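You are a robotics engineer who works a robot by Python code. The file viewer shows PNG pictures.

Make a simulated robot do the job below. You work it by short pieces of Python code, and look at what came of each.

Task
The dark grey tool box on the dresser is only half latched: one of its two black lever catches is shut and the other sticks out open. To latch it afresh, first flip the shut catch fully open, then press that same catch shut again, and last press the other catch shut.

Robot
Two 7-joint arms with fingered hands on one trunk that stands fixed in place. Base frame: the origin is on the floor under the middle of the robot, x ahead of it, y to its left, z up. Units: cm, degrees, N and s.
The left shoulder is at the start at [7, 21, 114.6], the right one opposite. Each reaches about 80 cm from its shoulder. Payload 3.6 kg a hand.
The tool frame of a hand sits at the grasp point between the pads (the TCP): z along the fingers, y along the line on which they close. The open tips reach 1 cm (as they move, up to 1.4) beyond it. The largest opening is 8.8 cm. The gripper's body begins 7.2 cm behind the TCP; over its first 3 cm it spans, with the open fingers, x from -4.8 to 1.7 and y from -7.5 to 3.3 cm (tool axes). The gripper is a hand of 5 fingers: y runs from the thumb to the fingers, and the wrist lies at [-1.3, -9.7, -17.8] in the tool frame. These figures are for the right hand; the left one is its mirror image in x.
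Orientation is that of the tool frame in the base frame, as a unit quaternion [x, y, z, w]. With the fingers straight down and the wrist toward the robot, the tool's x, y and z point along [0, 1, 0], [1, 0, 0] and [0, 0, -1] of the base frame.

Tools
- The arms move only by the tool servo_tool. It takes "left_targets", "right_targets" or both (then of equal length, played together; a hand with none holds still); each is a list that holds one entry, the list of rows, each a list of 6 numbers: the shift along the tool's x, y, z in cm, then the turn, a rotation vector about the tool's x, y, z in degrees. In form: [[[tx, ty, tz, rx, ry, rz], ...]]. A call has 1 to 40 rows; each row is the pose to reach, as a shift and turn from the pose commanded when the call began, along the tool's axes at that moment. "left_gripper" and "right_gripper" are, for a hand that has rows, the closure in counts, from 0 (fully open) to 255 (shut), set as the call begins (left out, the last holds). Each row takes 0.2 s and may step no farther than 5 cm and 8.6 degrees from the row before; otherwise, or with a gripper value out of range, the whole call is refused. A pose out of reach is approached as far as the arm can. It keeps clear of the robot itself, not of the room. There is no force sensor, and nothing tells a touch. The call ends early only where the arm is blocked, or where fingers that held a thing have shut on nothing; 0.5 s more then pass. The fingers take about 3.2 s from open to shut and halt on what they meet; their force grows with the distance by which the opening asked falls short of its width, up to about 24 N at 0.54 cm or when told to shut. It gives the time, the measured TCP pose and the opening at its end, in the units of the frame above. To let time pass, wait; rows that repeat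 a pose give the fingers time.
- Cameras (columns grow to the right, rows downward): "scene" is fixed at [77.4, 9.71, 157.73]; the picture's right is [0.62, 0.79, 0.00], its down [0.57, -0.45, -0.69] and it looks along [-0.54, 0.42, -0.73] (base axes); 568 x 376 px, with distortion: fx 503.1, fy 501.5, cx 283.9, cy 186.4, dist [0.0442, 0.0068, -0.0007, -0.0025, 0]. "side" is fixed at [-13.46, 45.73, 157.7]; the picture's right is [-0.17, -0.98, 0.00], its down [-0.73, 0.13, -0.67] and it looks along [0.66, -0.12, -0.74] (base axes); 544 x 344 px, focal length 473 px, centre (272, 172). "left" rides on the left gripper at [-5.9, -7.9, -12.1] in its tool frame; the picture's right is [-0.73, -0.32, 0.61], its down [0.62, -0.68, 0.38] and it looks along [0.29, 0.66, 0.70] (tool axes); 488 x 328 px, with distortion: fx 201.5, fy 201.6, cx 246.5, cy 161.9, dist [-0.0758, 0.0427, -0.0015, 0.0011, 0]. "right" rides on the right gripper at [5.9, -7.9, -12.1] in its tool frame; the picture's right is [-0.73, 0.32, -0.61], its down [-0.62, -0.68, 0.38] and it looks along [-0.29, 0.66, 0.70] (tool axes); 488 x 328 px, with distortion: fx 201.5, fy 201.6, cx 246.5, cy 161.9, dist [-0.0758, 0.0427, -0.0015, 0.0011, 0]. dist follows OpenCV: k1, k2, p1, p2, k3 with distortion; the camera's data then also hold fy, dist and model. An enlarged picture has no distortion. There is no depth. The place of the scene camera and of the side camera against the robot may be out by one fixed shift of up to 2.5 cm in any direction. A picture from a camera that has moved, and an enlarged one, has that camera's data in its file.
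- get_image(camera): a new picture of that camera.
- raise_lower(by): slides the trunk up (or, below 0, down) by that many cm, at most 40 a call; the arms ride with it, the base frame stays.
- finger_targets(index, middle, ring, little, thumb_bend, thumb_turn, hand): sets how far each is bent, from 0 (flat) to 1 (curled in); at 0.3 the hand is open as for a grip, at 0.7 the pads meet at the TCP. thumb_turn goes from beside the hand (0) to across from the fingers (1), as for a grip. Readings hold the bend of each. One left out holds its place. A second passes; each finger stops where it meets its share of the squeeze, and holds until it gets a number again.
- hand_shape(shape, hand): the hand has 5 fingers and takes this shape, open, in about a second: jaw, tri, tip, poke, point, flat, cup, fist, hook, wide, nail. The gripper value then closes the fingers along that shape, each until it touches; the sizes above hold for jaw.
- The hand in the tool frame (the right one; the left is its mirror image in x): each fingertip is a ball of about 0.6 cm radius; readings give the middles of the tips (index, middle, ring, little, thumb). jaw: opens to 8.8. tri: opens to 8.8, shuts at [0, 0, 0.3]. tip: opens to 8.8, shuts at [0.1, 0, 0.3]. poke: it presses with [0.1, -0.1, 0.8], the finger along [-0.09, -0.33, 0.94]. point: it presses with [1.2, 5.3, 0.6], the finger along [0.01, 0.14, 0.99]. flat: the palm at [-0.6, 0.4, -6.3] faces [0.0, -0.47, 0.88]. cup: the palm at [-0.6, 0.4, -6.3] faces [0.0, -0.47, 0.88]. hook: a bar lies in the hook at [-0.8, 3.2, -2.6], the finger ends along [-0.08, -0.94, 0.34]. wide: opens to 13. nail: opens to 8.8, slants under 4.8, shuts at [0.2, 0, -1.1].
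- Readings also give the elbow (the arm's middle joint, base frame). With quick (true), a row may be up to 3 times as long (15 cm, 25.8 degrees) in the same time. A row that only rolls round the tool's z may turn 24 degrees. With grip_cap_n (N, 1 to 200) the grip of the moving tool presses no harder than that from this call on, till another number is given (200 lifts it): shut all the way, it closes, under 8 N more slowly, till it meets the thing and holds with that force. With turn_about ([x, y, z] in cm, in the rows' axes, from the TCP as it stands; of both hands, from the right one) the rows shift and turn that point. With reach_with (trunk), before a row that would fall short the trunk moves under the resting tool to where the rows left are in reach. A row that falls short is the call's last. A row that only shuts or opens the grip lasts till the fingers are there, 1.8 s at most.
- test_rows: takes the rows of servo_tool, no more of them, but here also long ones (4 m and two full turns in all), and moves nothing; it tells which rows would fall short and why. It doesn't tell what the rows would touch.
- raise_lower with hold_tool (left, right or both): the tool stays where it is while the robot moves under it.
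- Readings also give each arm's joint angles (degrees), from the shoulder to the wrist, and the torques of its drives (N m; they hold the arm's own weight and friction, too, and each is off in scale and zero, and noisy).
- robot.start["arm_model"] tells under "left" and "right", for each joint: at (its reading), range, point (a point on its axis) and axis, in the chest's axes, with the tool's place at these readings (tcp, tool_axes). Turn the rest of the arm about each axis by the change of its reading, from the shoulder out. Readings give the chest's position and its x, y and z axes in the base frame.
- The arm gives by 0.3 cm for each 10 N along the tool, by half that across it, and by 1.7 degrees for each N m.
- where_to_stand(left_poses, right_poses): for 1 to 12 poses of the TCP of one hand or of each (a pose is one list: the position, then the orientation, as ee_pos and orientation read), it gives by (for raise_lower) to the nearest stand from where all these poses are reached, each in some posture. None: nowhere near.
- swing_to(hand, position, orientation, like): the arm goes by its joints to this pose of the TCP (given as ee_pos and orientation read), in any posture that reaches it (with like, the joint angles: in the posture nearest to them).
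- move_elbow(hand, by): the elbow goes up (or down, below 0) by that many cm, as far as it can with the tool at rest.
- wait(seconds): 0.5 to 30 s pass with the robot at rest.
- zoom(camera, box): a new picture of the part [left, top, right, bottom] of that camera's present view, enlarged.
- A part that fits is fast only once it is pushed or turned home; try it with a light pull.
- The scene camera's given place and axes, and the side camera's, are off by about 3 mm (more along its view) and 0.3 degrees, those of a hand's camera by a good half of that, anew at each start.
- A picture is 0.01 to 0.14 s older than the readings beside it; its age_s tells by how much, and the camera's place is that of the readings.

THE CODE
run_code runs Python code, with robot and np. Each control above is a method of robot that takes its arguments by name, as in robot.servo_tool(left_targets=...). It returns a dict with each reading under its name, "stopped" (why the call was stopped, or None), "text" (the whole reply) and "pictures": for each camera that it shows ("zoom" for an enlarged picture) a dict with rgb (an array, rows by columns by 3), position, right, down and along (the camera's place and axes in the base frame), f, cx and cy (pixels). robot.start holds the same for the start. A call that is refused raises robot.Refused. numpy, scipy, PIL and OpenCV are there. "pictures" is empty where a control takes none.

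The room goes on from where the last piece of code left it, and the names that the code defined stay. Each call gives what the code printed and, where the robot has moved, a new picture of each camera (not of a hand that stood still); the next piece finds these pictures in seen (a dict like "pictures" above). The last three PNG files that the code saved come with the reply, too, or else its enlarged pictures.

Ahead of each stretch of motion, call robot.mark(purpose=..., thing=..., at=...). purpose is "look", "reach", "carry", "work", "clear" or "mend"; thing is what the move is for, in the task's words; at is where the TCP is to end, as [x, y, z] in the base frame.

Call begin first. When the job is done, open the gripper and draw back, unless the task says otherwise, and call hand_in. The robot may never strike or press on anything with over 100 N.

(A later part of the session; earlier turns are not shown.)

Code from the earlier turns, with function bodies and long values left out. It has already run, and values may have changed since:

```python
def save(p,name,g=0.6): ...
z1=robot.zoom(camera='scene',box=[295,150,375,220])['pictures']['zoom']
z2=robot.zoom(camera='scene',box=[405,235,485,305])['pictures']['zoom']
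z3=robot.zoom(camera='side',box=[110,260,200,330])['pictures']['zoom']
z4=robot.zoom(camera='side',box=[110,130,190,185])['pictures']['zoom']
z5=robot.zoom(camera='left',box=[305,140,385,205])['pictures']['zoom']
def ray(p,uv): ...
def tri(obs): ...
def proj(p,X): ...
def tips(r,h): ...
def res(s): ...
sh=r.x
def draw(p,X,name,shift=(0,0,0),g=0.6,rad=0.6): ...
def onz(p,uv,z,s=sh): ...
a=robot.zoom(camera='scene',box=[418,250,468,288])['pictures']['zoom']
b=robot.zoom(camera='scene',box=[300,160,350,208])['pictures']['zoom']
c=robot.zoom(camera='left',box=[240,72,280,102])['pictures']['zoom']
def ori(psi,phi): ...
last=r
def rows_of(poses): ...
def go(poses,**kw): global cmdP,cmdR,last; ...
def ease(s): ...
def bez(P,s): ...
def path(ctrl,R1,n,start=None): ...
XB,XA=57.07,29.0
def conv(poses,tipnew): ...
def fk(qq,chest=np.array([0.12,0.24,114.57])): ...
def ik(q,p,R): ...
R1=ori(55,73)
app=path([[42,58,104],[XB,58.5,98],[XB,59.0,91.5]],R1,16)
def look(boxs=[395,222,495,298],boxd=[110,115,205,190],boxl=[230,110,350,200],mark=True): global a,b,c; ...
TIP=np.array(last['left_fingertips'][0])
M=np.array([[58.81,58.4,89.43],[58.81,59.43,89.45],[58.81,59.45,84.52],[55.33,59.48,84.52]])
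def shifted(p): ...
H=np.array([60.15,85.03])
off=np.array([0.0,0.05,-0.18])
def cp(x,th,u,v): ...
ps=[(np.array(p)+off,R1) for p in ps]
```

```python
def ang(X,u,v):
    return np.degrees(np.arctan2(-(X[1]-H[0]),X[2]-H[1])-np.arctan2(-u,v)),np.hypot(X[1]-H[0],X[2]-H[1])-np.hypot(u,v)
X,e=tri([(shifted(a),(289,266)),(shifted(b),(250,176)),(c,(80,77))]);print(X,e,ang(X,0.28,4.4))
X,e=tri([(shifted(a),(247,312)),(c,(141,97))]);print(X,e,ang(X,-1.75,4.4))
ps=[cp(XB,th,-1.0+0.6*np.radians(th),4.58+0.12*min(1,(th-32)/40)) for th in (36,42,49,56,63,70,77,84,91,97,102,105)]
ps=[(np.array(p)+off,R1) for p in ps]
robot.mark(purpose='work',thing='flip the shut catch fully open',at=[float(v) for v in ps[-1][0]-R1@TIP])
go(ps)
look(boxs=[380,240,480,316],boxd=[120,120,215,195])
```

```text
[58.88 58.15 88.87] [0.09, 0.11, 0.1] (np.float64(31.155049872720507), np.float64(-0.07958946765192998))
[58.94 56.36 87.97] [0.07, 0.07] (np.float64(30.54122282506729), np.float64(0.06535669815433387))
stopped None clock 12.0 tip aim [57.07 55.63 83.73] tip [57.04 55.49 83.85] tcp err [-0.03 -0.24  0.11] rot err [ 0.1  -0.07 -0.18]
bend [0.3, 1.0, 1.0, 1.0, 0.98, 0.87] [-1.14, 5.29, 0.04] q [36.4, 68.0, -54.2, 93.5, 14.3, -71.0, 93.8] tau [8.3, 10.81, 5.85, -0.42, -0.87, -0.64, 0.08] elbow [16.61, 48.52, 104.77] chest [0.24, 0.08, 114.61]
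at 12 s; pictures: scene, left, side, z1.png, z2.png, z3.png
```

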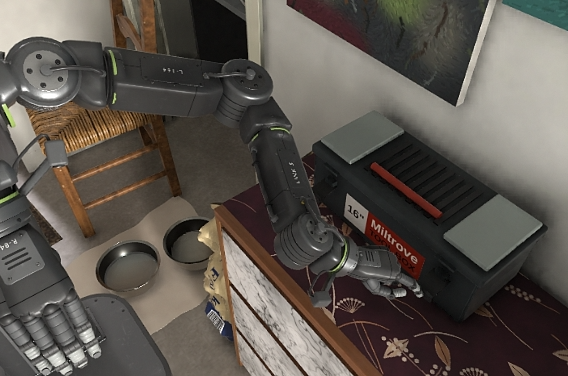

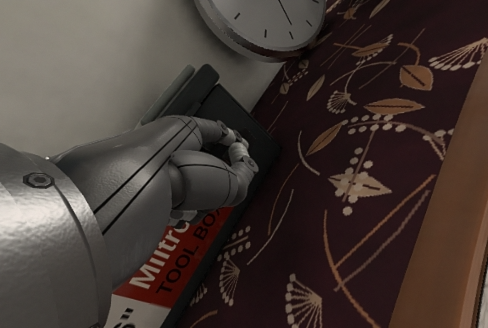

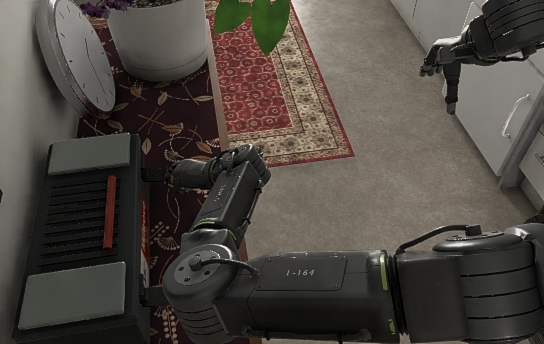

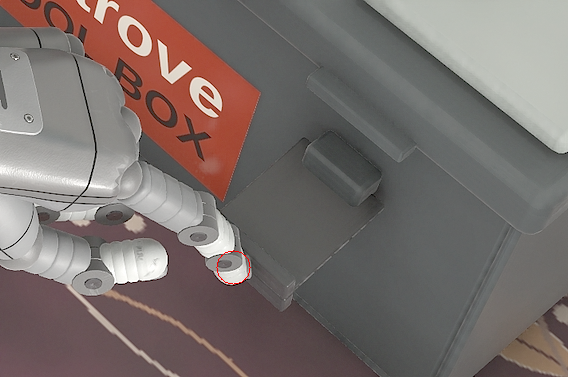

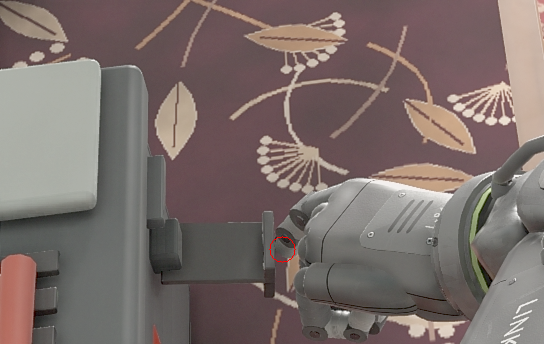

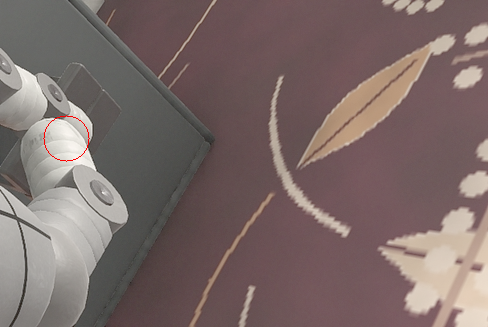

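```python
X,e=tri([(shifted(a),(291,284)),(shifted(b),(268,212)),(c,(77,64))]);print(X,e,ang(X,0.28,4.2))
X,e=tri([(shifted(a),(284,311)),(c,(121,108))]);print(X,e,ang(X,-1.75,4.4))
X,e=tri([(shifted(z1),(203,259)),(shifted(z3),(351,117)),(z5,(239,97))]);print('A',X,e,ang(X,0.28,4.2))
def model(x,th):
    return np.array([cp(x+dx,th,u,v) for dx in(-1.75,1.75) for u,v in[(0.28,4.4),(-1.75,4.4),(-0.4,-0.5)]])
aa=robot.zoom(camera='scene',box=[405,258,465,308])['pictures']['zoom']
draw(aa,model(XB,100),'z1.png',sh,.5,.04);draw(z1,model(XA,100),'z2.png',sh,.5,.04);draw(c,model(XB,100),'z3.png',g=.5,rad=.04)
```

```text
[58.91 56.02 84.54] [0.07, 0.06, 0.06] (np.float64(100.6122119123447), np.float64(-0.045608075597319164))
[58.97 56.24 82.64] [0.07, 0.07] (np.float64(99.77733131238514), np.float64(-0.1483112582839876))
A [30.75 56.02 84.48] [0.15, 0.12, 0.05] (np.float64(101.37937969998829), np.float64(-0.04441445213389539))
at 12 s; pictures: z1.png, z2.png, z3.png
```

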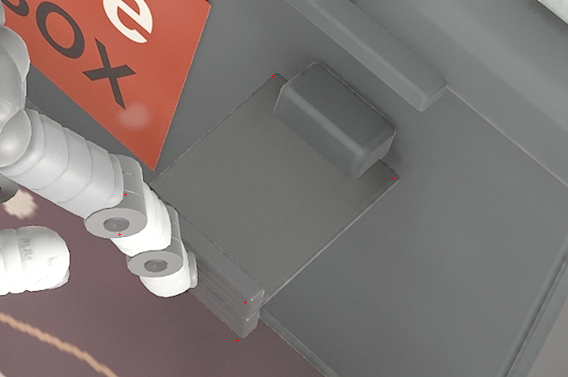

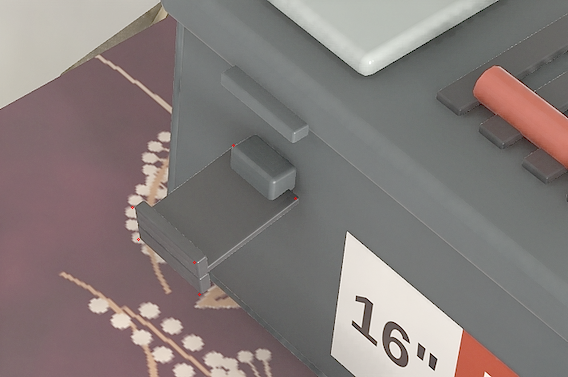

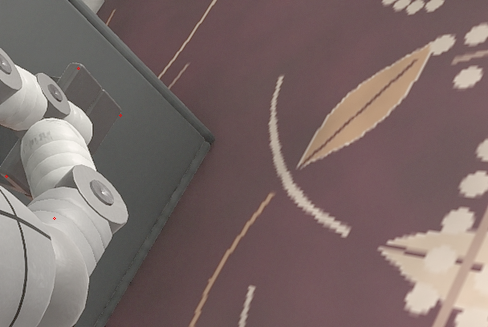

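```python
R2=ori(50,80)
TF=np.array([-1.3,8.6,-1.9])
tgt=np.array([XB-0.3,54.9,81.2])-R2@TF+R2@TIP
ps=path([[56.6,53.6,83.0],tgt],R2,6)
print(tgt)
robot.mark(purpose='reach',thing='the underside of the opened catch',at=[float(v) for v in ps[-1][0]-R2@TIP])
go(ps)
last=robot.finger_targets(index=0.04,hand='left')
print(last['left_bend'],last['left_fingertips'],tips(last,'left'))
look(boxs=[350,245,470,335],boxd=[120,120,215,195])
```

```text
[54.76 52.65 78.73]
stopped None clock 13.6 tip aim [54.76 52.65 78.73] tip [54.76 52.47 78.96] tcp err [ 0.05 -0.19  0.19] rot err [ 0.15  0.05 -0.02]
bend [0.3, 1.0, 1.0, 1.0, 0.98, 0.87] [-1.16, 5.19, -0.02] q [31.5, 69.4, -55.1, 96.1, 18.6, -66.0, 93.7] tau [8.58, 9.38, 5.47, 1.58, -0.42, -0.12, -0.01] elbow [15.14, 49.06, 104.29] chest [0.34, 0.2, 114.56]
[0.04, 1.0, 1.0, 1.0, 0.98, 0.87] [[-0.97, 7.79, -1.78], [0.74, -0.62, -4.76], [2.15, -0.75, -5.35], [3.11, -0.86, -5.55], [-1.51, 2.61, -2.35]] [[56.11 54.34 81.14]
 [49.14 48.7  82.61]
 [47.91 49.43 83.18]
 [47.09 49.94 83.36]
 [53.17 50.02 80.79]]
at 15 s; pictures: scene, left, side, z1.png, z2.png, z3.png
```

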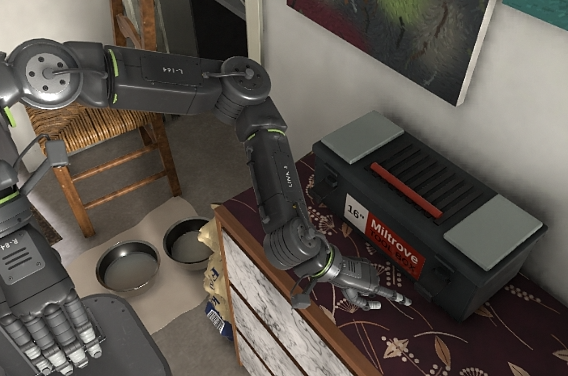

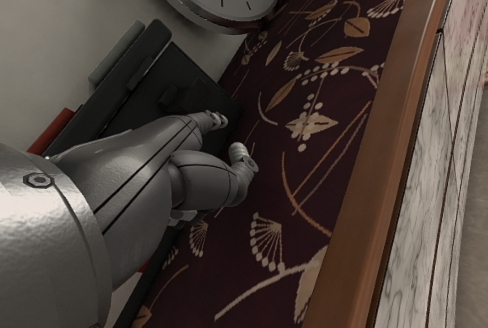

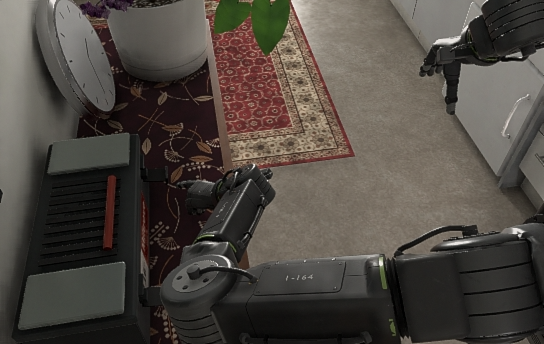

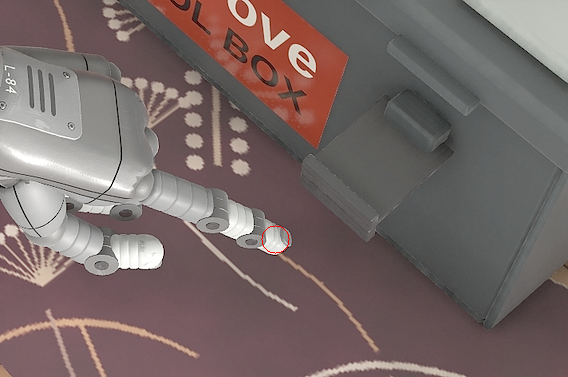

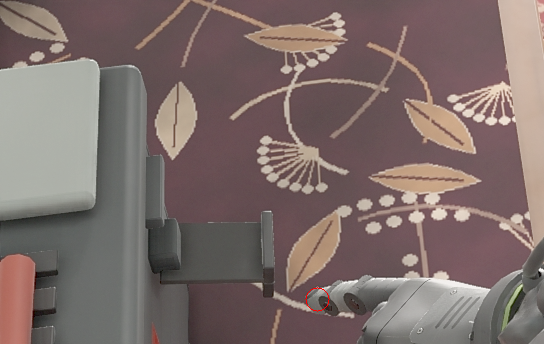

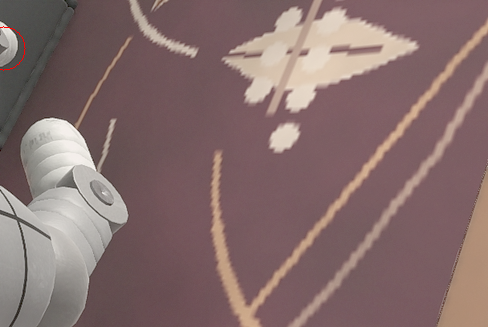

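```python
TIP=np.array(last['left_fingertips'][0])
off=np.array([0,0.1,-0.1])
def lift(x):
    out=[]
    for th in (100,94,87,79,71,63,55,47,39,32,27):
        u=np.interp(th,[59,100],[-2.37,-2.95]);v=np.interp(th,[30,60,100],[4.1,3.95,3.9])
        out.append(cp(x,th,u,v))
    return out
xb=XB+0.15
ps=[[56.35,54.8,81.0],[56.8,55.8,80.9],[xb,56.6,81.05]]+lift(xb)
print(np.array(ps))
ps=[(np.array(p)+off,R2) for p in ps]
robot.mark(purpose='work',thing='press that same catch shut again',at=[float(v) for v in np.array([xb,58.05,89.1])-R2@TIP])
go(ps)
look(boxl=[170,70,290,160])
```

```text
[[56.35 54.8  81.  ]
 [56.8  55.8  80.9 ]
 [57.22 56.6  81.05]
 [57.22 56.82 81.45]
 [57.22 56.45 81.9 ]
 [57.22 56.09 82.47]
 [57.22 55.79 83.17]
 [57.22 55.6  83.91]
 [57.22 55.53 84.66]
 [57.22 55.53 85.37]
 [57.22 55.6  86.03]
 [57.22 55.76 86.69]
 [57.22 55.97 87.24]
 [57.22 56.18 87.61]]
stopped None clock 18.1 tip aim [57.22 56.28 87.51] tip [57.33 56.15 87.78] tcp err [ 0.11 -0.12  0.28] rot err [ 0.04  0.09 -0.03]
bend [0.03, 1.0, 1.0, 1.0, 0.98, 0.87] [-0.97, 7.79, -1.78] q [36.3, 73.5, -50.7, 98.3, 26.5, -69.0, 85.3] tau [8.66, 9.65, 6.01, 1.15, -0.52, 0.03, -0.03] elbow [14.75, 49.67, 107.09] chest [0.35, 0.2, 114.56]
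at 18 s; pictures: scene, left, side, z1.png, z2.png, z3.png
```

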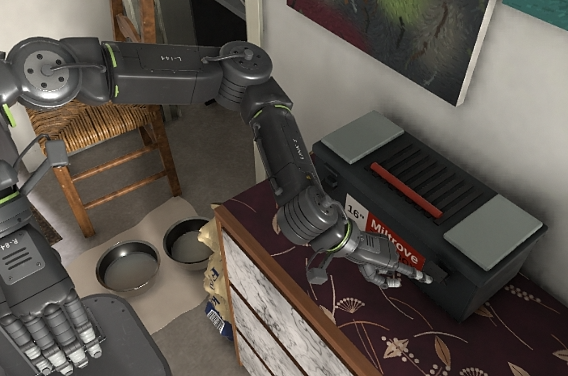

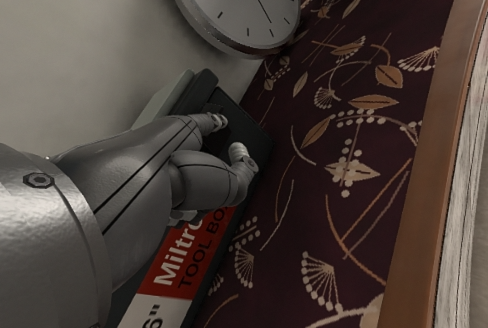

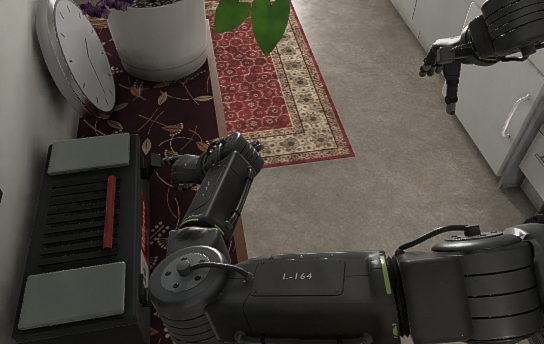

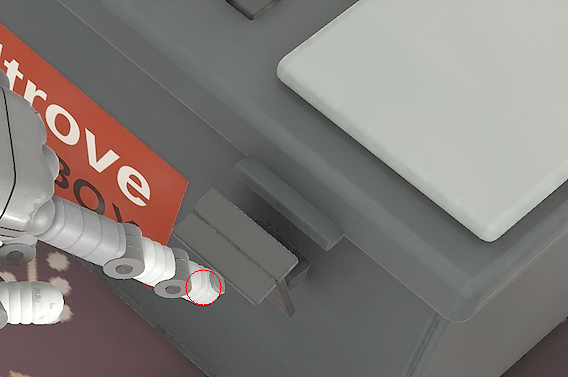

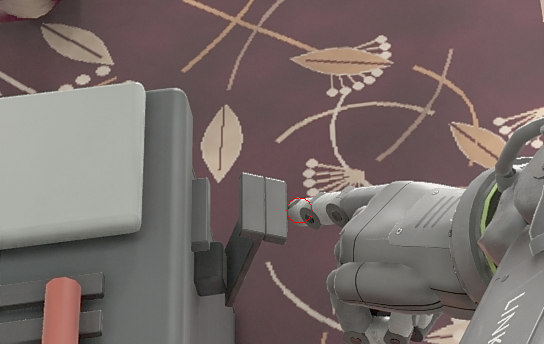

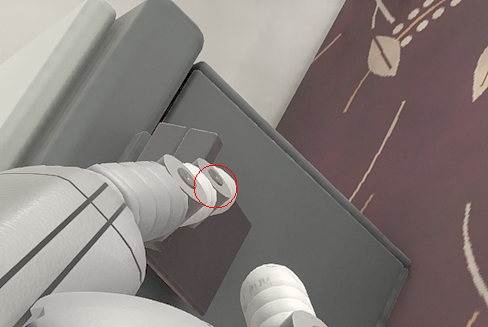

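```python
off=np.array([0,0.12,-0.2])
def press(x):
    return [cp(x,th,-2.37,4.1) for th in (23,17,11,6,2)]+[np.array([x,57.85,89.12]),np.array([x,58.0,89.12])]
ps=[(np.array(p)+off,R2) for p in press(xb-0.1)]
go(ps)
look(boxl=[170,70,290,160])
```

```text
stopped None clock 20.0 tip aim [57.12 58.12 88.92] tip [57.18 57.89 89.06] tcp err [ 0.11 -0.16  0.36] rot err [ 0.3   0.11 -0.01]
bend [0.05, 1.0, 1.0, 1.0, 0.98, 0.87] [-0.96, 7.68, -1.57] q [36.8, 75.6, -49.7, 97.3, 29.0, -67.2, 82.6] tau [7.27, 11.16, 5.77, -0.08, -0.62, -0.42, 0.08] elbow [14.3, 50.28, 107.79] chest [0.28, 0.1, 114.64]
at 20 s; pictures: scene, left, side, z1.png, z2.png, z3.png
```

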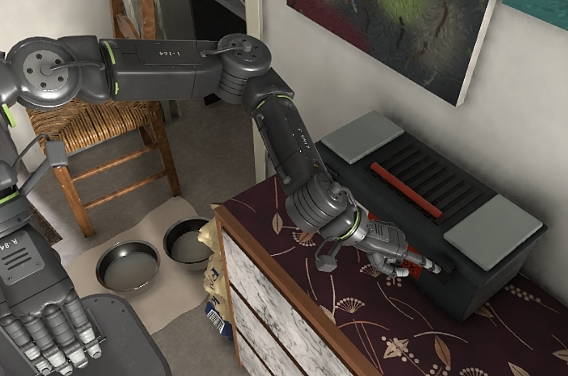

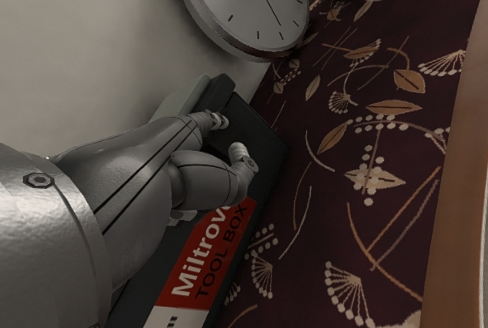

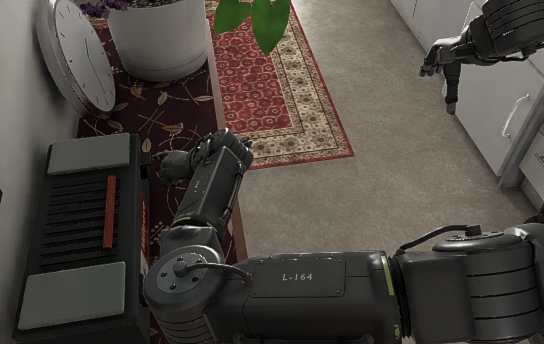

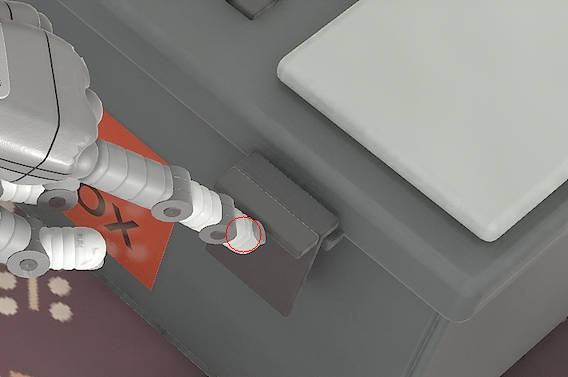

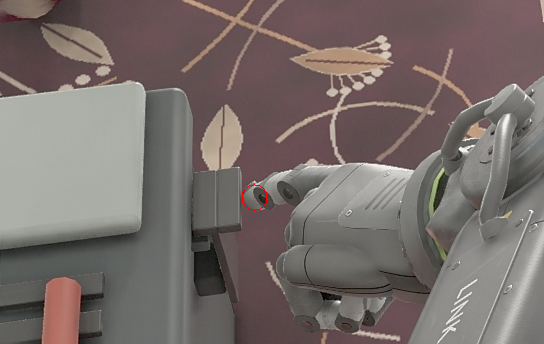

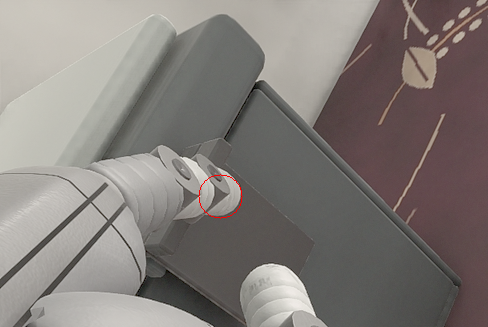

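```python
def cmp():
    n2=robot.zoom(camera='scene',box=[405,235,485,305])['pictures']['zoom']
    n4=robot.zoom(camera='side',box=[110,130,190,185])['pictures']['zoom']
    save(np.hstack([z2['rgb'],n2['rgb']]),'z1.png',.55);save(np.vstack([z4['rgb'],n4['rgb']]),'z2.png',.55)
cmp()
R3=ori(50,80)
xa=XA+0.1
off=np.array([0,0.1,-0.15])
tr=path([np.array(p)+off for p in([56,50.5,88.5],[40,50,83],[27.5,50.5,80.6],[xa,56.6,81.0])],R3,16)
print(np.array([t for t,_ in tr]))
ps=tr+[(p+off,R3) for p in lift(xa)]
print(robot.test_rows(left_targets=[rows_of(ps+[(p+off,R3) for p in press(xa)])])['text'])
qq=np.array(last['left_joint angles'])
for t,R in (ps+[(p+off,R3) for p in press(xa)])[::3]:
    qq=ik(qq,np.array(t)-R@TIP,R);P=fk(qq)[2];print(np.array(t),qq.round(0),P[3],P[5])
```

```text
[[57.06 57.79 88.89]
 [56.77 56.9  88.77]
 [56.   55.68 88.48]
 [54.52 54.36 87.96]
 [52.17 53.14 87.18]
 [49.02 52.16 86.17]
 [45.26 51.52 85.03]
 [41.26 51.26 83.88]
 [37.43 51.39 82.83]
 [34.12 51.87 81.98]
 [31.62 52.65 81.37]
 [30.   53.64 81.01]
 [29.2  54.72 80.85]
 [28.98 55.71 80.81]
 [29.04 56.43 80.83]
 [29.1  56.7  80.85]]
every row is in reach
left fingertips at the last pose, as now bent (base frame): [[29.1, 57.9, 89.0], [22.1, 52.4, 90.6], [20.9, 53.0, 91.1], [20.1, 53.6, 91.4], [26.1, 53.7, 88.7]]
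[57.06 57.79 88.89] [ 37.  75. -50.  96.  29. -67.  83.] [ 14.54  50.08 107.68] [ 42.5   43.91 101.62]
[54.52 54.36 87.96] [ 33.  77. -51. 106.  26. -71.  91.] [ 13.47  50.44 108.14] [ 39.96  40.49 100.69]
[45.26 51.52 85.03] [ 22.  89. -57. 123.  17. -71. 111.] [  9.61  51.65 112.44] [30.71 37.65 97.76]
[34.12 51.87 81.98] [ 11. 100. -71. 133.  -2. -68. 135.] [  7.38  51.7  117.5 ] [19.57 37.99 94.7 ]
[29.2  54.72 80.85] [  7. 105. -80. 131. -14. -63. 147.] [  6.86  51.42 119.72] [14.64 40.84 93.57]
[29.1  56.7  80.85] [  7. 106. -80. 129. -15. -59. 149.] [  6.73  51.28 120.48] [14.55 42.82 93.57]
[29.1  56.19 82.32] [  8. 109. -80. 132. -14. -60. 149.] [  6.54  50.99 121.83] [14.54 42.32 95.05]
[29.1  55.63 84.51] [  8. 113. -79. 135. -12. -59. 148.] [  6.21  50.4  123.92] [14.54 41.75 97.23]
[29.1  55.86 86.54] [  9. 117. -78. 138. -11. -57. 148.] [  5.8   49.59 126.13] [14.54 41.98 99.26]
[29.1  56.47 87.73] [  9. 120. -78. 138. -11. -55. 149.] [  5.5   48.97 127.54] [ 14.54  42.59 100.45]
[29.1  57.46 88.71] [ 10. 123. -78. 137. -11. -52. 149.] [  5.19  48.36 128.75] [ 14.54  43.59 101.43]
[29.1  58.1  88.97] [ 10. 123. -78. 136. -11. -50. 150.] [  5.07  48.17 129.1 ] [ 14.54  44.22 101.69]
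at 20 s; pictures: scene, side, z1.png, z2.png
```

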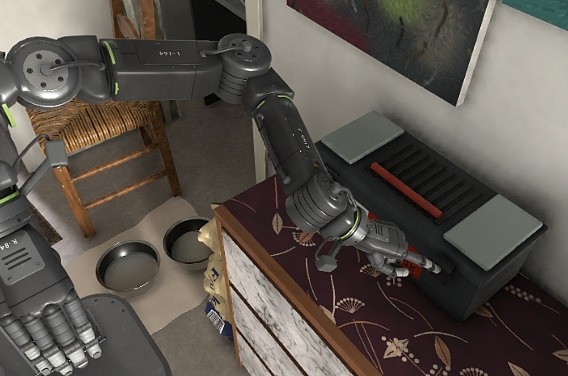

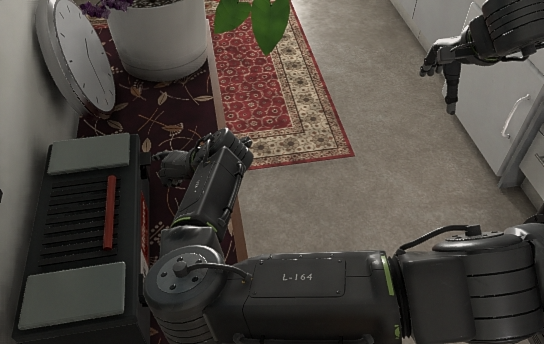

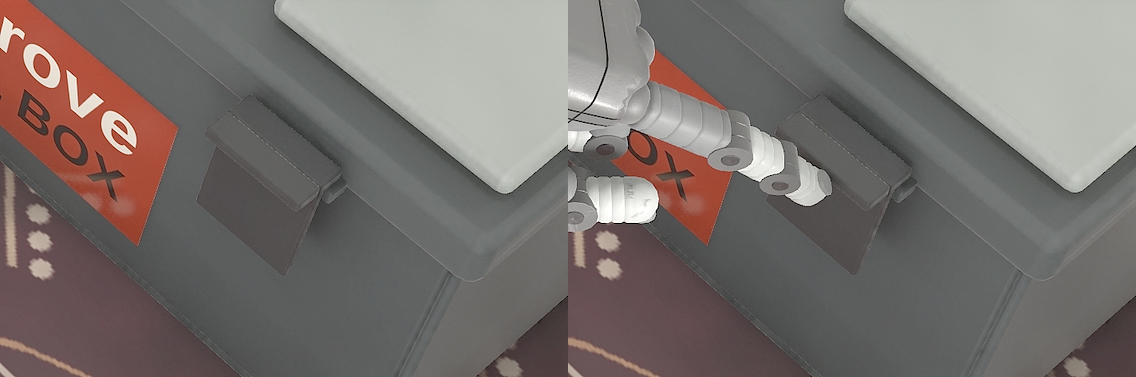

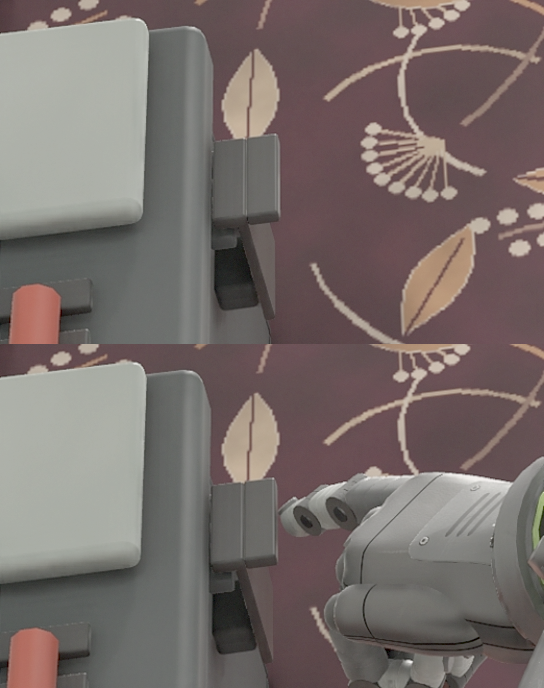

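```python
robot.mark(purpose='reach',thing='the other (open) catch',at=[float(v) for v in tr[-1][0]-R3@TIP])
go(tr)
look(boxs=[270,150,380,230],boxd=[110,260,220,340],boxl=[140,60,280,160])
```

```text
stopped None clock 23.6 tip aim [29.1  56.7  80.85] tip [28.9  56.64 80.94] tcp err [-0.05 -0.05  0.19] rot err [0.07 0.18 0.24]
bend [0.04, 1.0, 1.0, 1.0, 0.98, 0.87] [-0.89, 7.67, -1.71] q [10.6, 106.7, -82.7, 129.7, -14.8, -59.9, 148.1] tau [1.76, 11.75, 1.82, 0.79, -0.28, -0.46, 0.04] elbow [6.21, 51.24, 120.83] chest [0.24, 0.22, 114.65]
at 24 s; pictures: scene, left, side, z1.png, z2.png, z3.png
```

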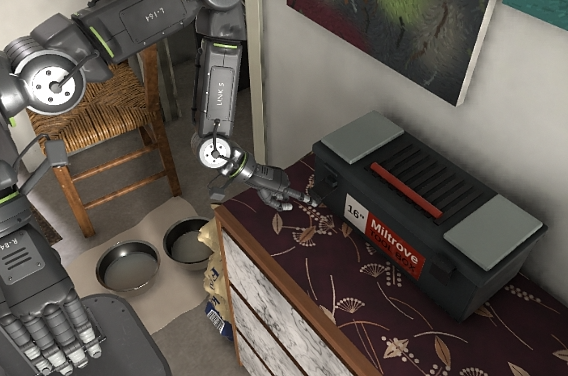

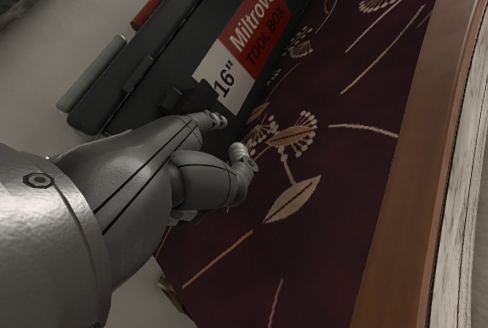

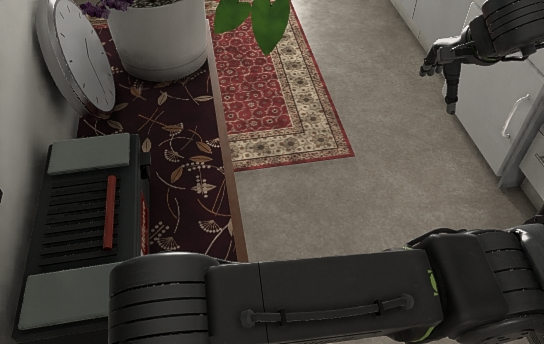

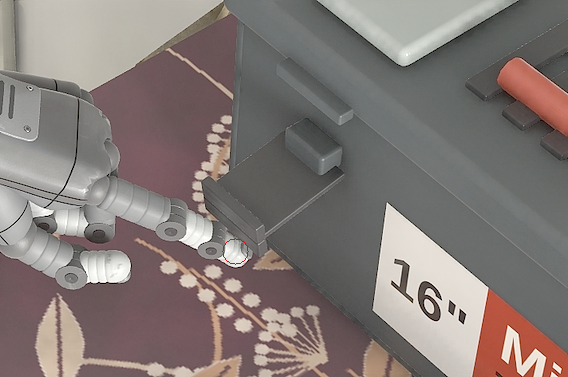

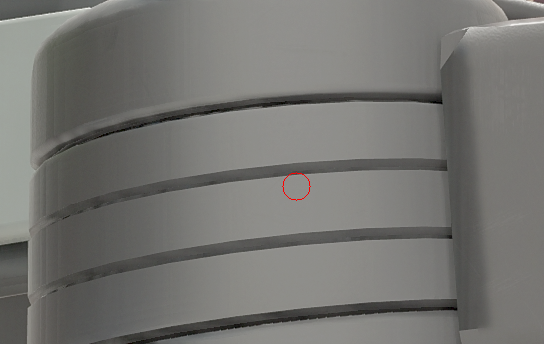

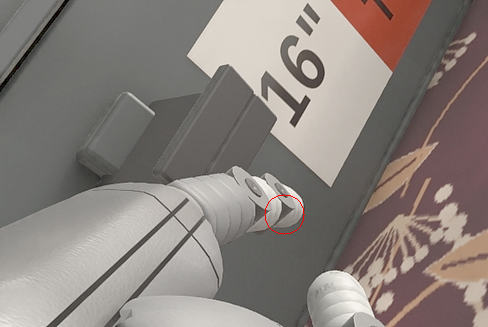

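```python
X,e=tri([(shifted(a),(260,229)),(c,(225,67))]);print(X,e,ang(X,0.28,4.2))
print(tri([(shifted(a),(237,253)),(c,(284,206))]))
off=np.array([0,0.06,-0.15])
ps=[(p+off,R3) for p in lift(xa)]
robot.mark(purpose='work',thing='press the other catch shut',at=[float(v) for v in np.array([xa,58.05,89.1])-R3@TIP])
go(ps)
look(boxs=[280,140,370,205],boxd=[110,130,190,185],boxl=[170,70,290,160])
```

```text
[30.89 56.08 84.62] [0.08, 0.08] (np.float64(99.51899758041756), np.float64(-0.11532743035614956))
(array([29.08, 56.57, 81.07]), [0.03, 0.03])
stopped None clock 26.3 tip aim [29.1  56.24 87.46] tip [29.26 56.42 87.64] tcp err [0.05 0.01 0.17] rot err [ 0.12  0.3  -0.01]
bend [0.0, 1.0, 1.0, 1.0, 0.98, 0.87] [-0.93, 7.99, -1.78] q [12.8, 119.8, -80.2, 139.1, -9.9, -55.8, 146.3] tau [1.26, 10.82, 2.09, 0.49, -0.3, -0.62, 0.03] elbow [4.37, 49.16, 127.23] chest [0.24, 0.2, 114.65]
at 26 s; pictures: scene, left, side, z1.png, z2.png, z3.png
```

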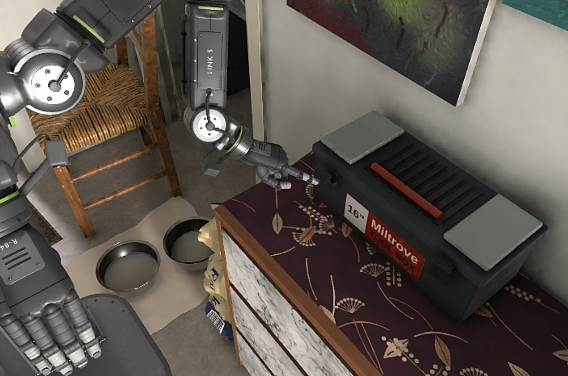

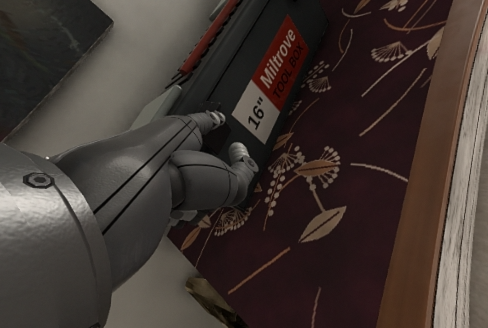

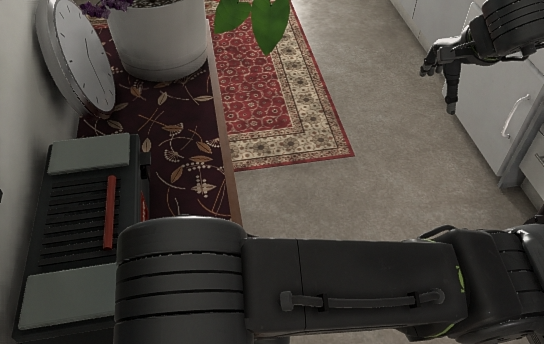

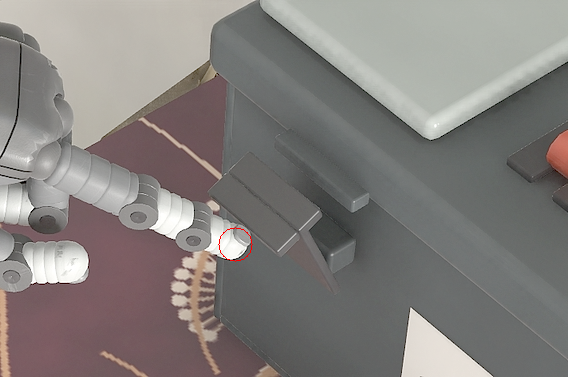

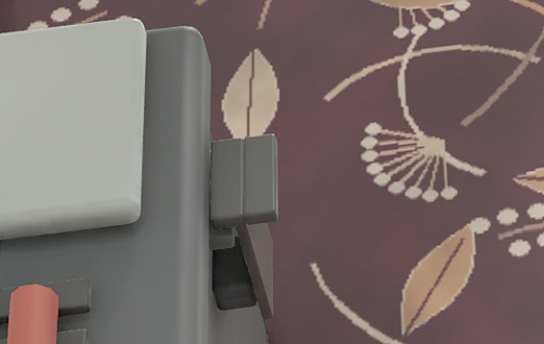

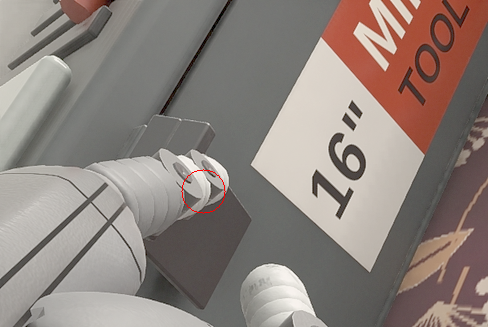

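```python
off=np.array([0,0.1,-0.1])
go([(p+off,R3) for p in press(xa-0.1)])
look(boxs=[280,140,370,205],boxd=[110,130,190,185],boxl=[170,70,290,160])
draw(a,model(XA,0),'z1.png',sh,.5,.04);draw(c,model(XA,0),'z3.png',g=.5,rad=.04)
```

```text
stopped None clock 28.3 tip aim [29.   58.1  89.02] tip [29.14 57.81 88.99] tcp err [ 0.11 -0.23  0.17] rot err [ 0.3   0.11 -0.01]
bend [0.05, 1.0, 1.0, 1.0, 0.98, 0.87] [-1.02, 7.74, -1.57] q [12.5, 124.3, -79.7, 137.8, -10.4, -50.3, 148.1] tau [0.97, 10.9, 1.77, -1.05, -0.12, -0.94, 0.04] elbow [4.31, 48.09, 129.23] chest [0.07, 0.23, 114.47]
at 28 s; pictures: scene, left, side, z2.png, z1.png, z3.png
```

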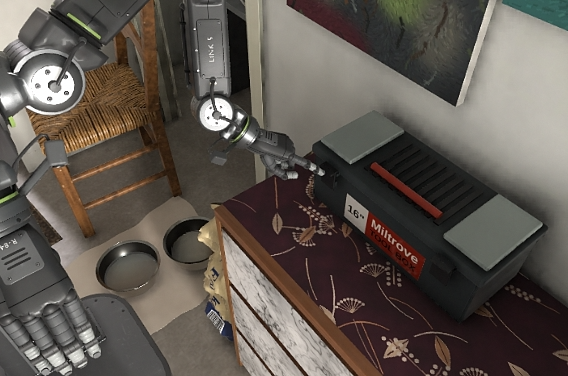

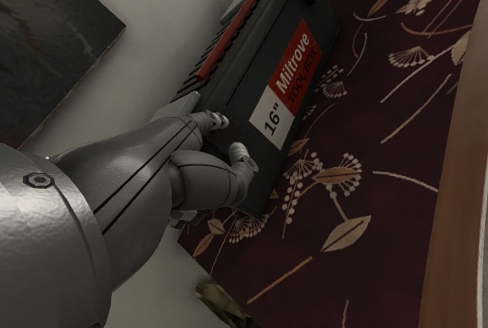

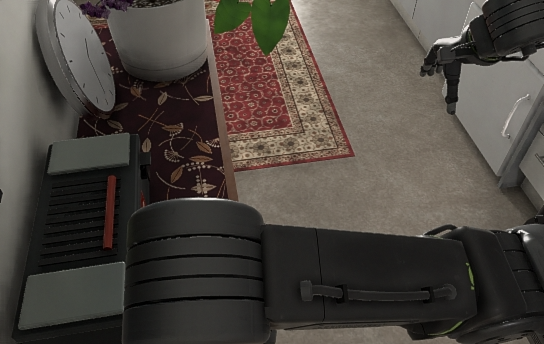

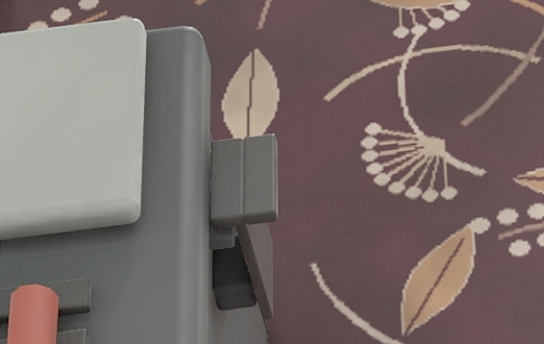

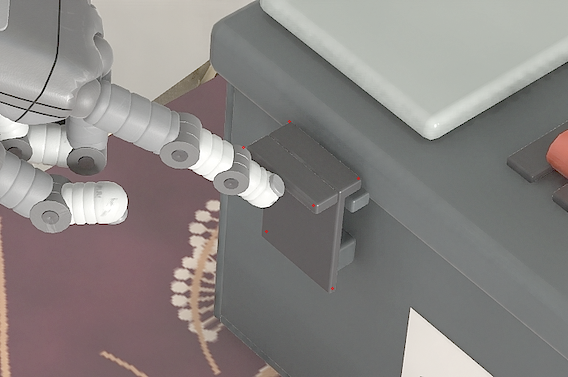

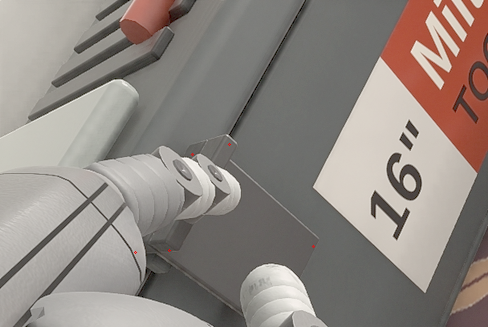

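```python
a2=robot.zoom(camera='scene',box=[310,152,350,195])['pictures']['zoom']
save(a2,'z1.png',.5)
X,e=tri([(shifted(a),(317,207)),(c,(229,135))]);print(X,e,ang(X,-1.75,4.4))
X2,e=tri([(shifted(a),(331,293)),(c,(319,240))]);print(X2,e, X-X2)
def onx(p,uv,x):
    o,d=ray(shifted(p),uv);return o+d*(x-o[0])/d[0]
print('A',onx(a,(317,207),30.78),onx(a,(360,181),30.78),onx(a,(331,293),30.78),onx(a,(368,197),31.0))
print('B start',onx(z2,(297,205),58.81),onx(z2,(341,168),58.81),onx(z2,(283,274),58.81),onx(z2,(346,183),59.03))
R4=ori(35,80)
back=path([[28.8,53,89.3],[33,50,91],[42,47,96]],R4,10)
print(robot.test_rows(left_targets=[rows_of(back)])['text'])
qq=np.array(last['left_joint angles'])
for t,R in back:
    qq=ik(qq,np.array(t)-R@TIP,R);P=fk(qq)[2];print(np.array(t),qq.round(0),P[3],P[5])
```

```text
[30.96 58.39 89.54] [0.01, 0.01] (np.float64(-0.4317081236815364), np.float64(0.10747805065372429))
[30.93 59.51 84.6 ] [0.0, 0.0] [ 0.03 -1.11  4.95]
A [30.78 58.58 89.26] [30.78 60.5  89.3 ] [30.78 59.67 84.36] [31.   60.74 88.57]
B start [58.81 58.48 89.38] [58.81 60.48 89.5 ] [58.81 59.57 84.51] [59.03 60.74 88.72]
left hand would fall short: row 5, 6, 7, 8, 9, 10 (row 5: joint 4 at its end (1 is at the shoulder); short by 1.9 cm and 2.0 degrees; another posture of the arm reaches the last pose; with reach_with the robot looks for a place from which the rows are in reach)
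left fingertips at the last pose, as now bent (base frame): [[41.9, 46.8, 96.0], [33.8, 43.3, 97.7], [32.8, 44.2, 98.1], [32.2, 45.0, 98.4], [38.0, 43.5, 95.8]]
[28.99 57.68 89.05] [ 12. 123. -80. 137. -11. -50. 148.] [  4.36  48.19 128.95] [ 14.34  43.9  101.77]
[29.08 56.57 89.16] [ 12. 123. -80. 139. -12. -51. 148.] [  4.36  48.17 128.99] [ 14.15  43.1  101.88]
[29.49 55.07 89.42] [ 12. 124. -79. 141. -12. -53. 147.] [  4.42  48.14 129.05] [ 14.17  42.03 102.14]
[30.44 53.4  89.93] [ 12. 124. -77. 143. -11. -53. 144.] [  4.61  48.09 129.18] [ 14.67  40.92 102.65]
[32.05 51.76 90.74] [ 11. 124. -73. 145.  -8. -54. 141.] [  4.93  47.99 129.4 ] [ 15.8   39.9  103.46]
[34.26 50.26 91.86] [ 10. 124. -67. 146.  -2. -53. 137.] [  5.41  47.86 129.7 ] [ 17.57  39.04 104.59]
[36.84 48.97 93.2 ] [  9. 124. -59. 146.   5. -52. 133.] [  6.08  47.69 130.05] [ 19.76  38.35 105.93]
[39.35 47.94 94.54] [  7. 125. -51. 145.  12. -51. 128.] [  6.86  47.51 130.38] [ 21.97  37.82 107.27]
[41.26 47.25 95.59] [  5. 125. -45. 144.  17. -50. 125.] [  7.54  47.35 130.65] [ 23.67  37.49 108.31]
[42. 47. 96.] [  5. 125. -42. 143.  19. -50. 124.] [  7.84  47.27 130.76] [ 24.35  37.36 108.72]
at 28 s; pictures: scene, side, z1.png
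```

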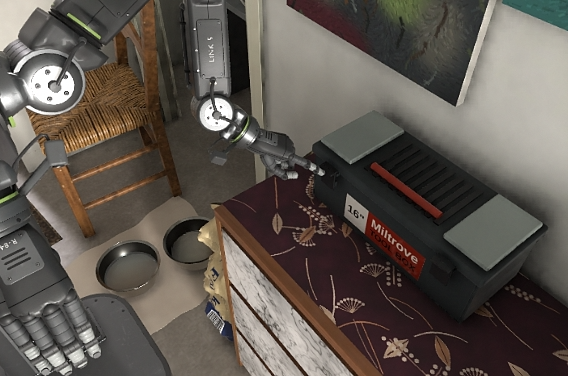

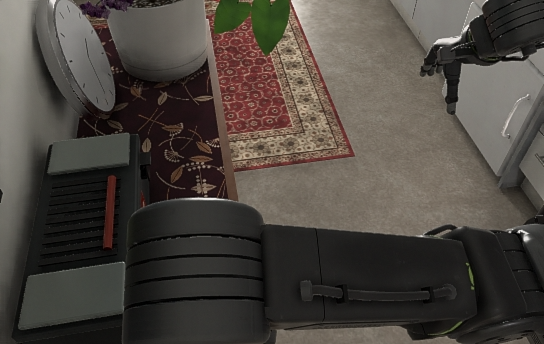

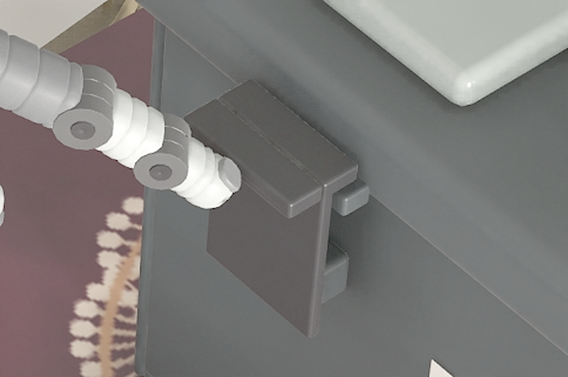

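```python
R4=ori(38,84)
back=path([[29.3,53.5,89.0],[39,51,89],[47,46,95]],R4,10)
t=robot.test_rows(left_targets=[rows_of(back)])['text'];print(t)
if t.startswith('every row'):
    robot.mark(purpose='clear',thing='the latched tool box',at=[float(v) for v in back[-1][0]-R4@TIP])
    go(back)
    last=robot.hand_shape(shape='jaw',hand='left');print(last['left_bend'],last['left_finger_gap'])
    cmp()
    a2=robot.zoom(camera='scene',box=[310,152,350,195])['pictures']['zoom'];save(a2,'z3.png',.5)
```

```text
every row is in reach
left fingertips at the last pose, as now bent (base frame): [[46.9, 45.8, 95.0], [39.1, 41.9, 97.3], [38.1, 42.8, 97.8], [37.4, 43.6, 98.1], [43.2, 42.2, 95.1]]
stopped None clock 30.8 tip aim [47. 46. 95.] tip [46.96 46.02 95.1 ] tcp err [-0.04 -0.16  0.24] rot err [-0.06  0.15  0.1 ]
bend [0.04, 1.0, 1.0, 1.0, 0.98, 0.87] [-0.84, 7.88, -1.65] q [-3.1, 112.9, -21.3, 135.4, 39.0, -59.9, 107.8] tau [5.22, 9.37, 4.55, -0.4, -0.45, -0.19, 0.05] elbow [10.33, 49.69, 125.4] chest [0.12, 0.27, 114.47]
[0.29, 0.37, 0.36, 0.41, 0.33, 0.95] 7.78
at 32 s; pictures: scene, left, side, z1.png, z2.png, z3.png
```

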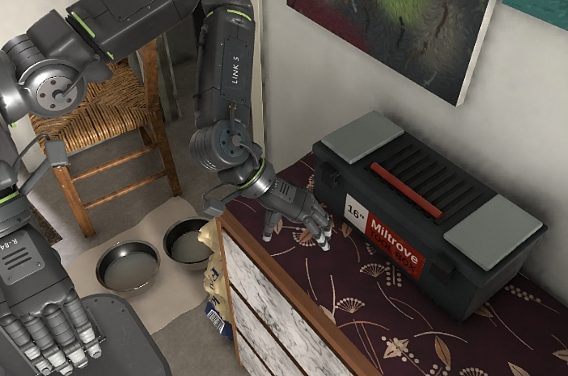

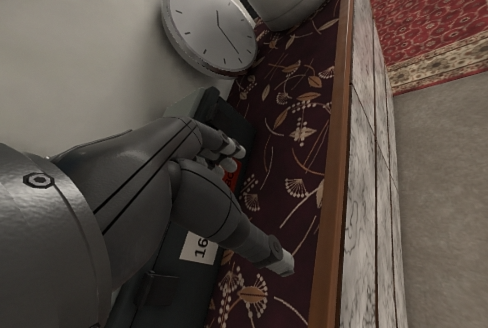

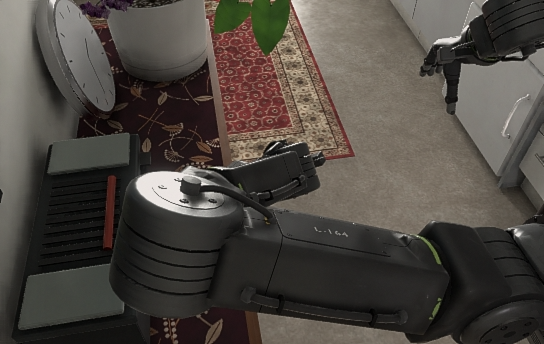

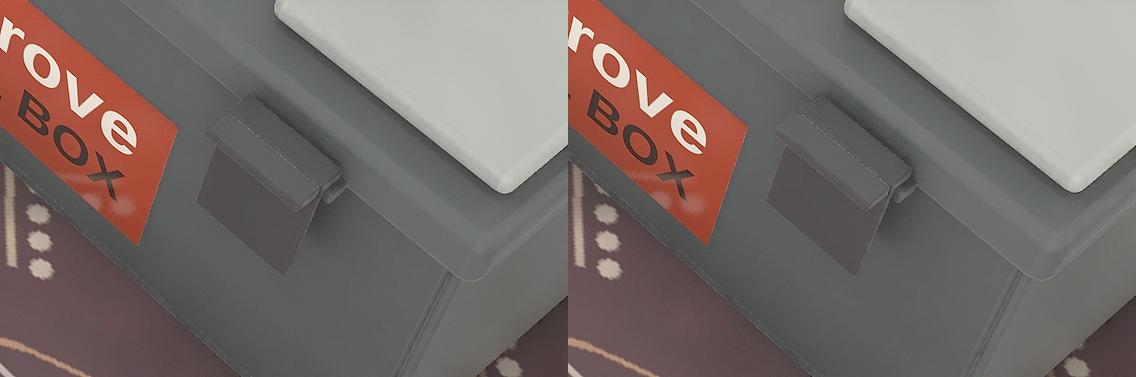

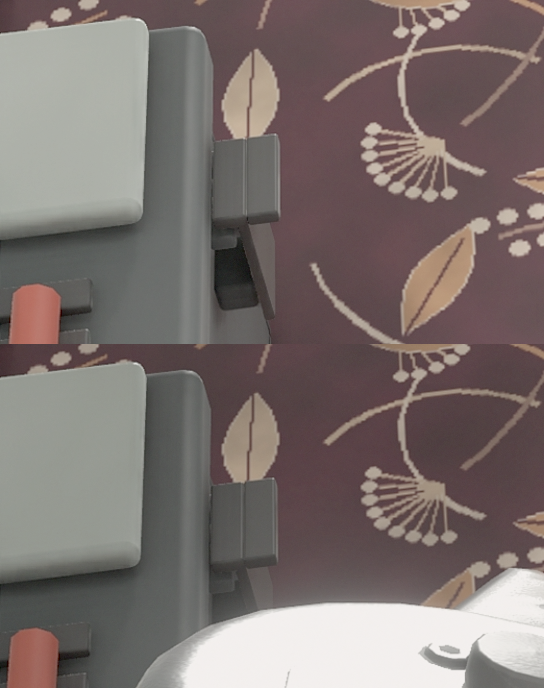

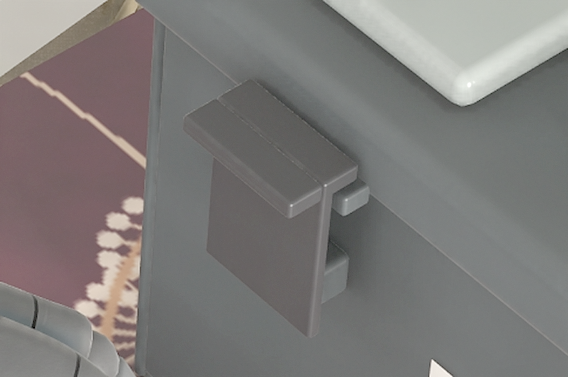

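Request:
hand_in()

```text
Handed in.
```

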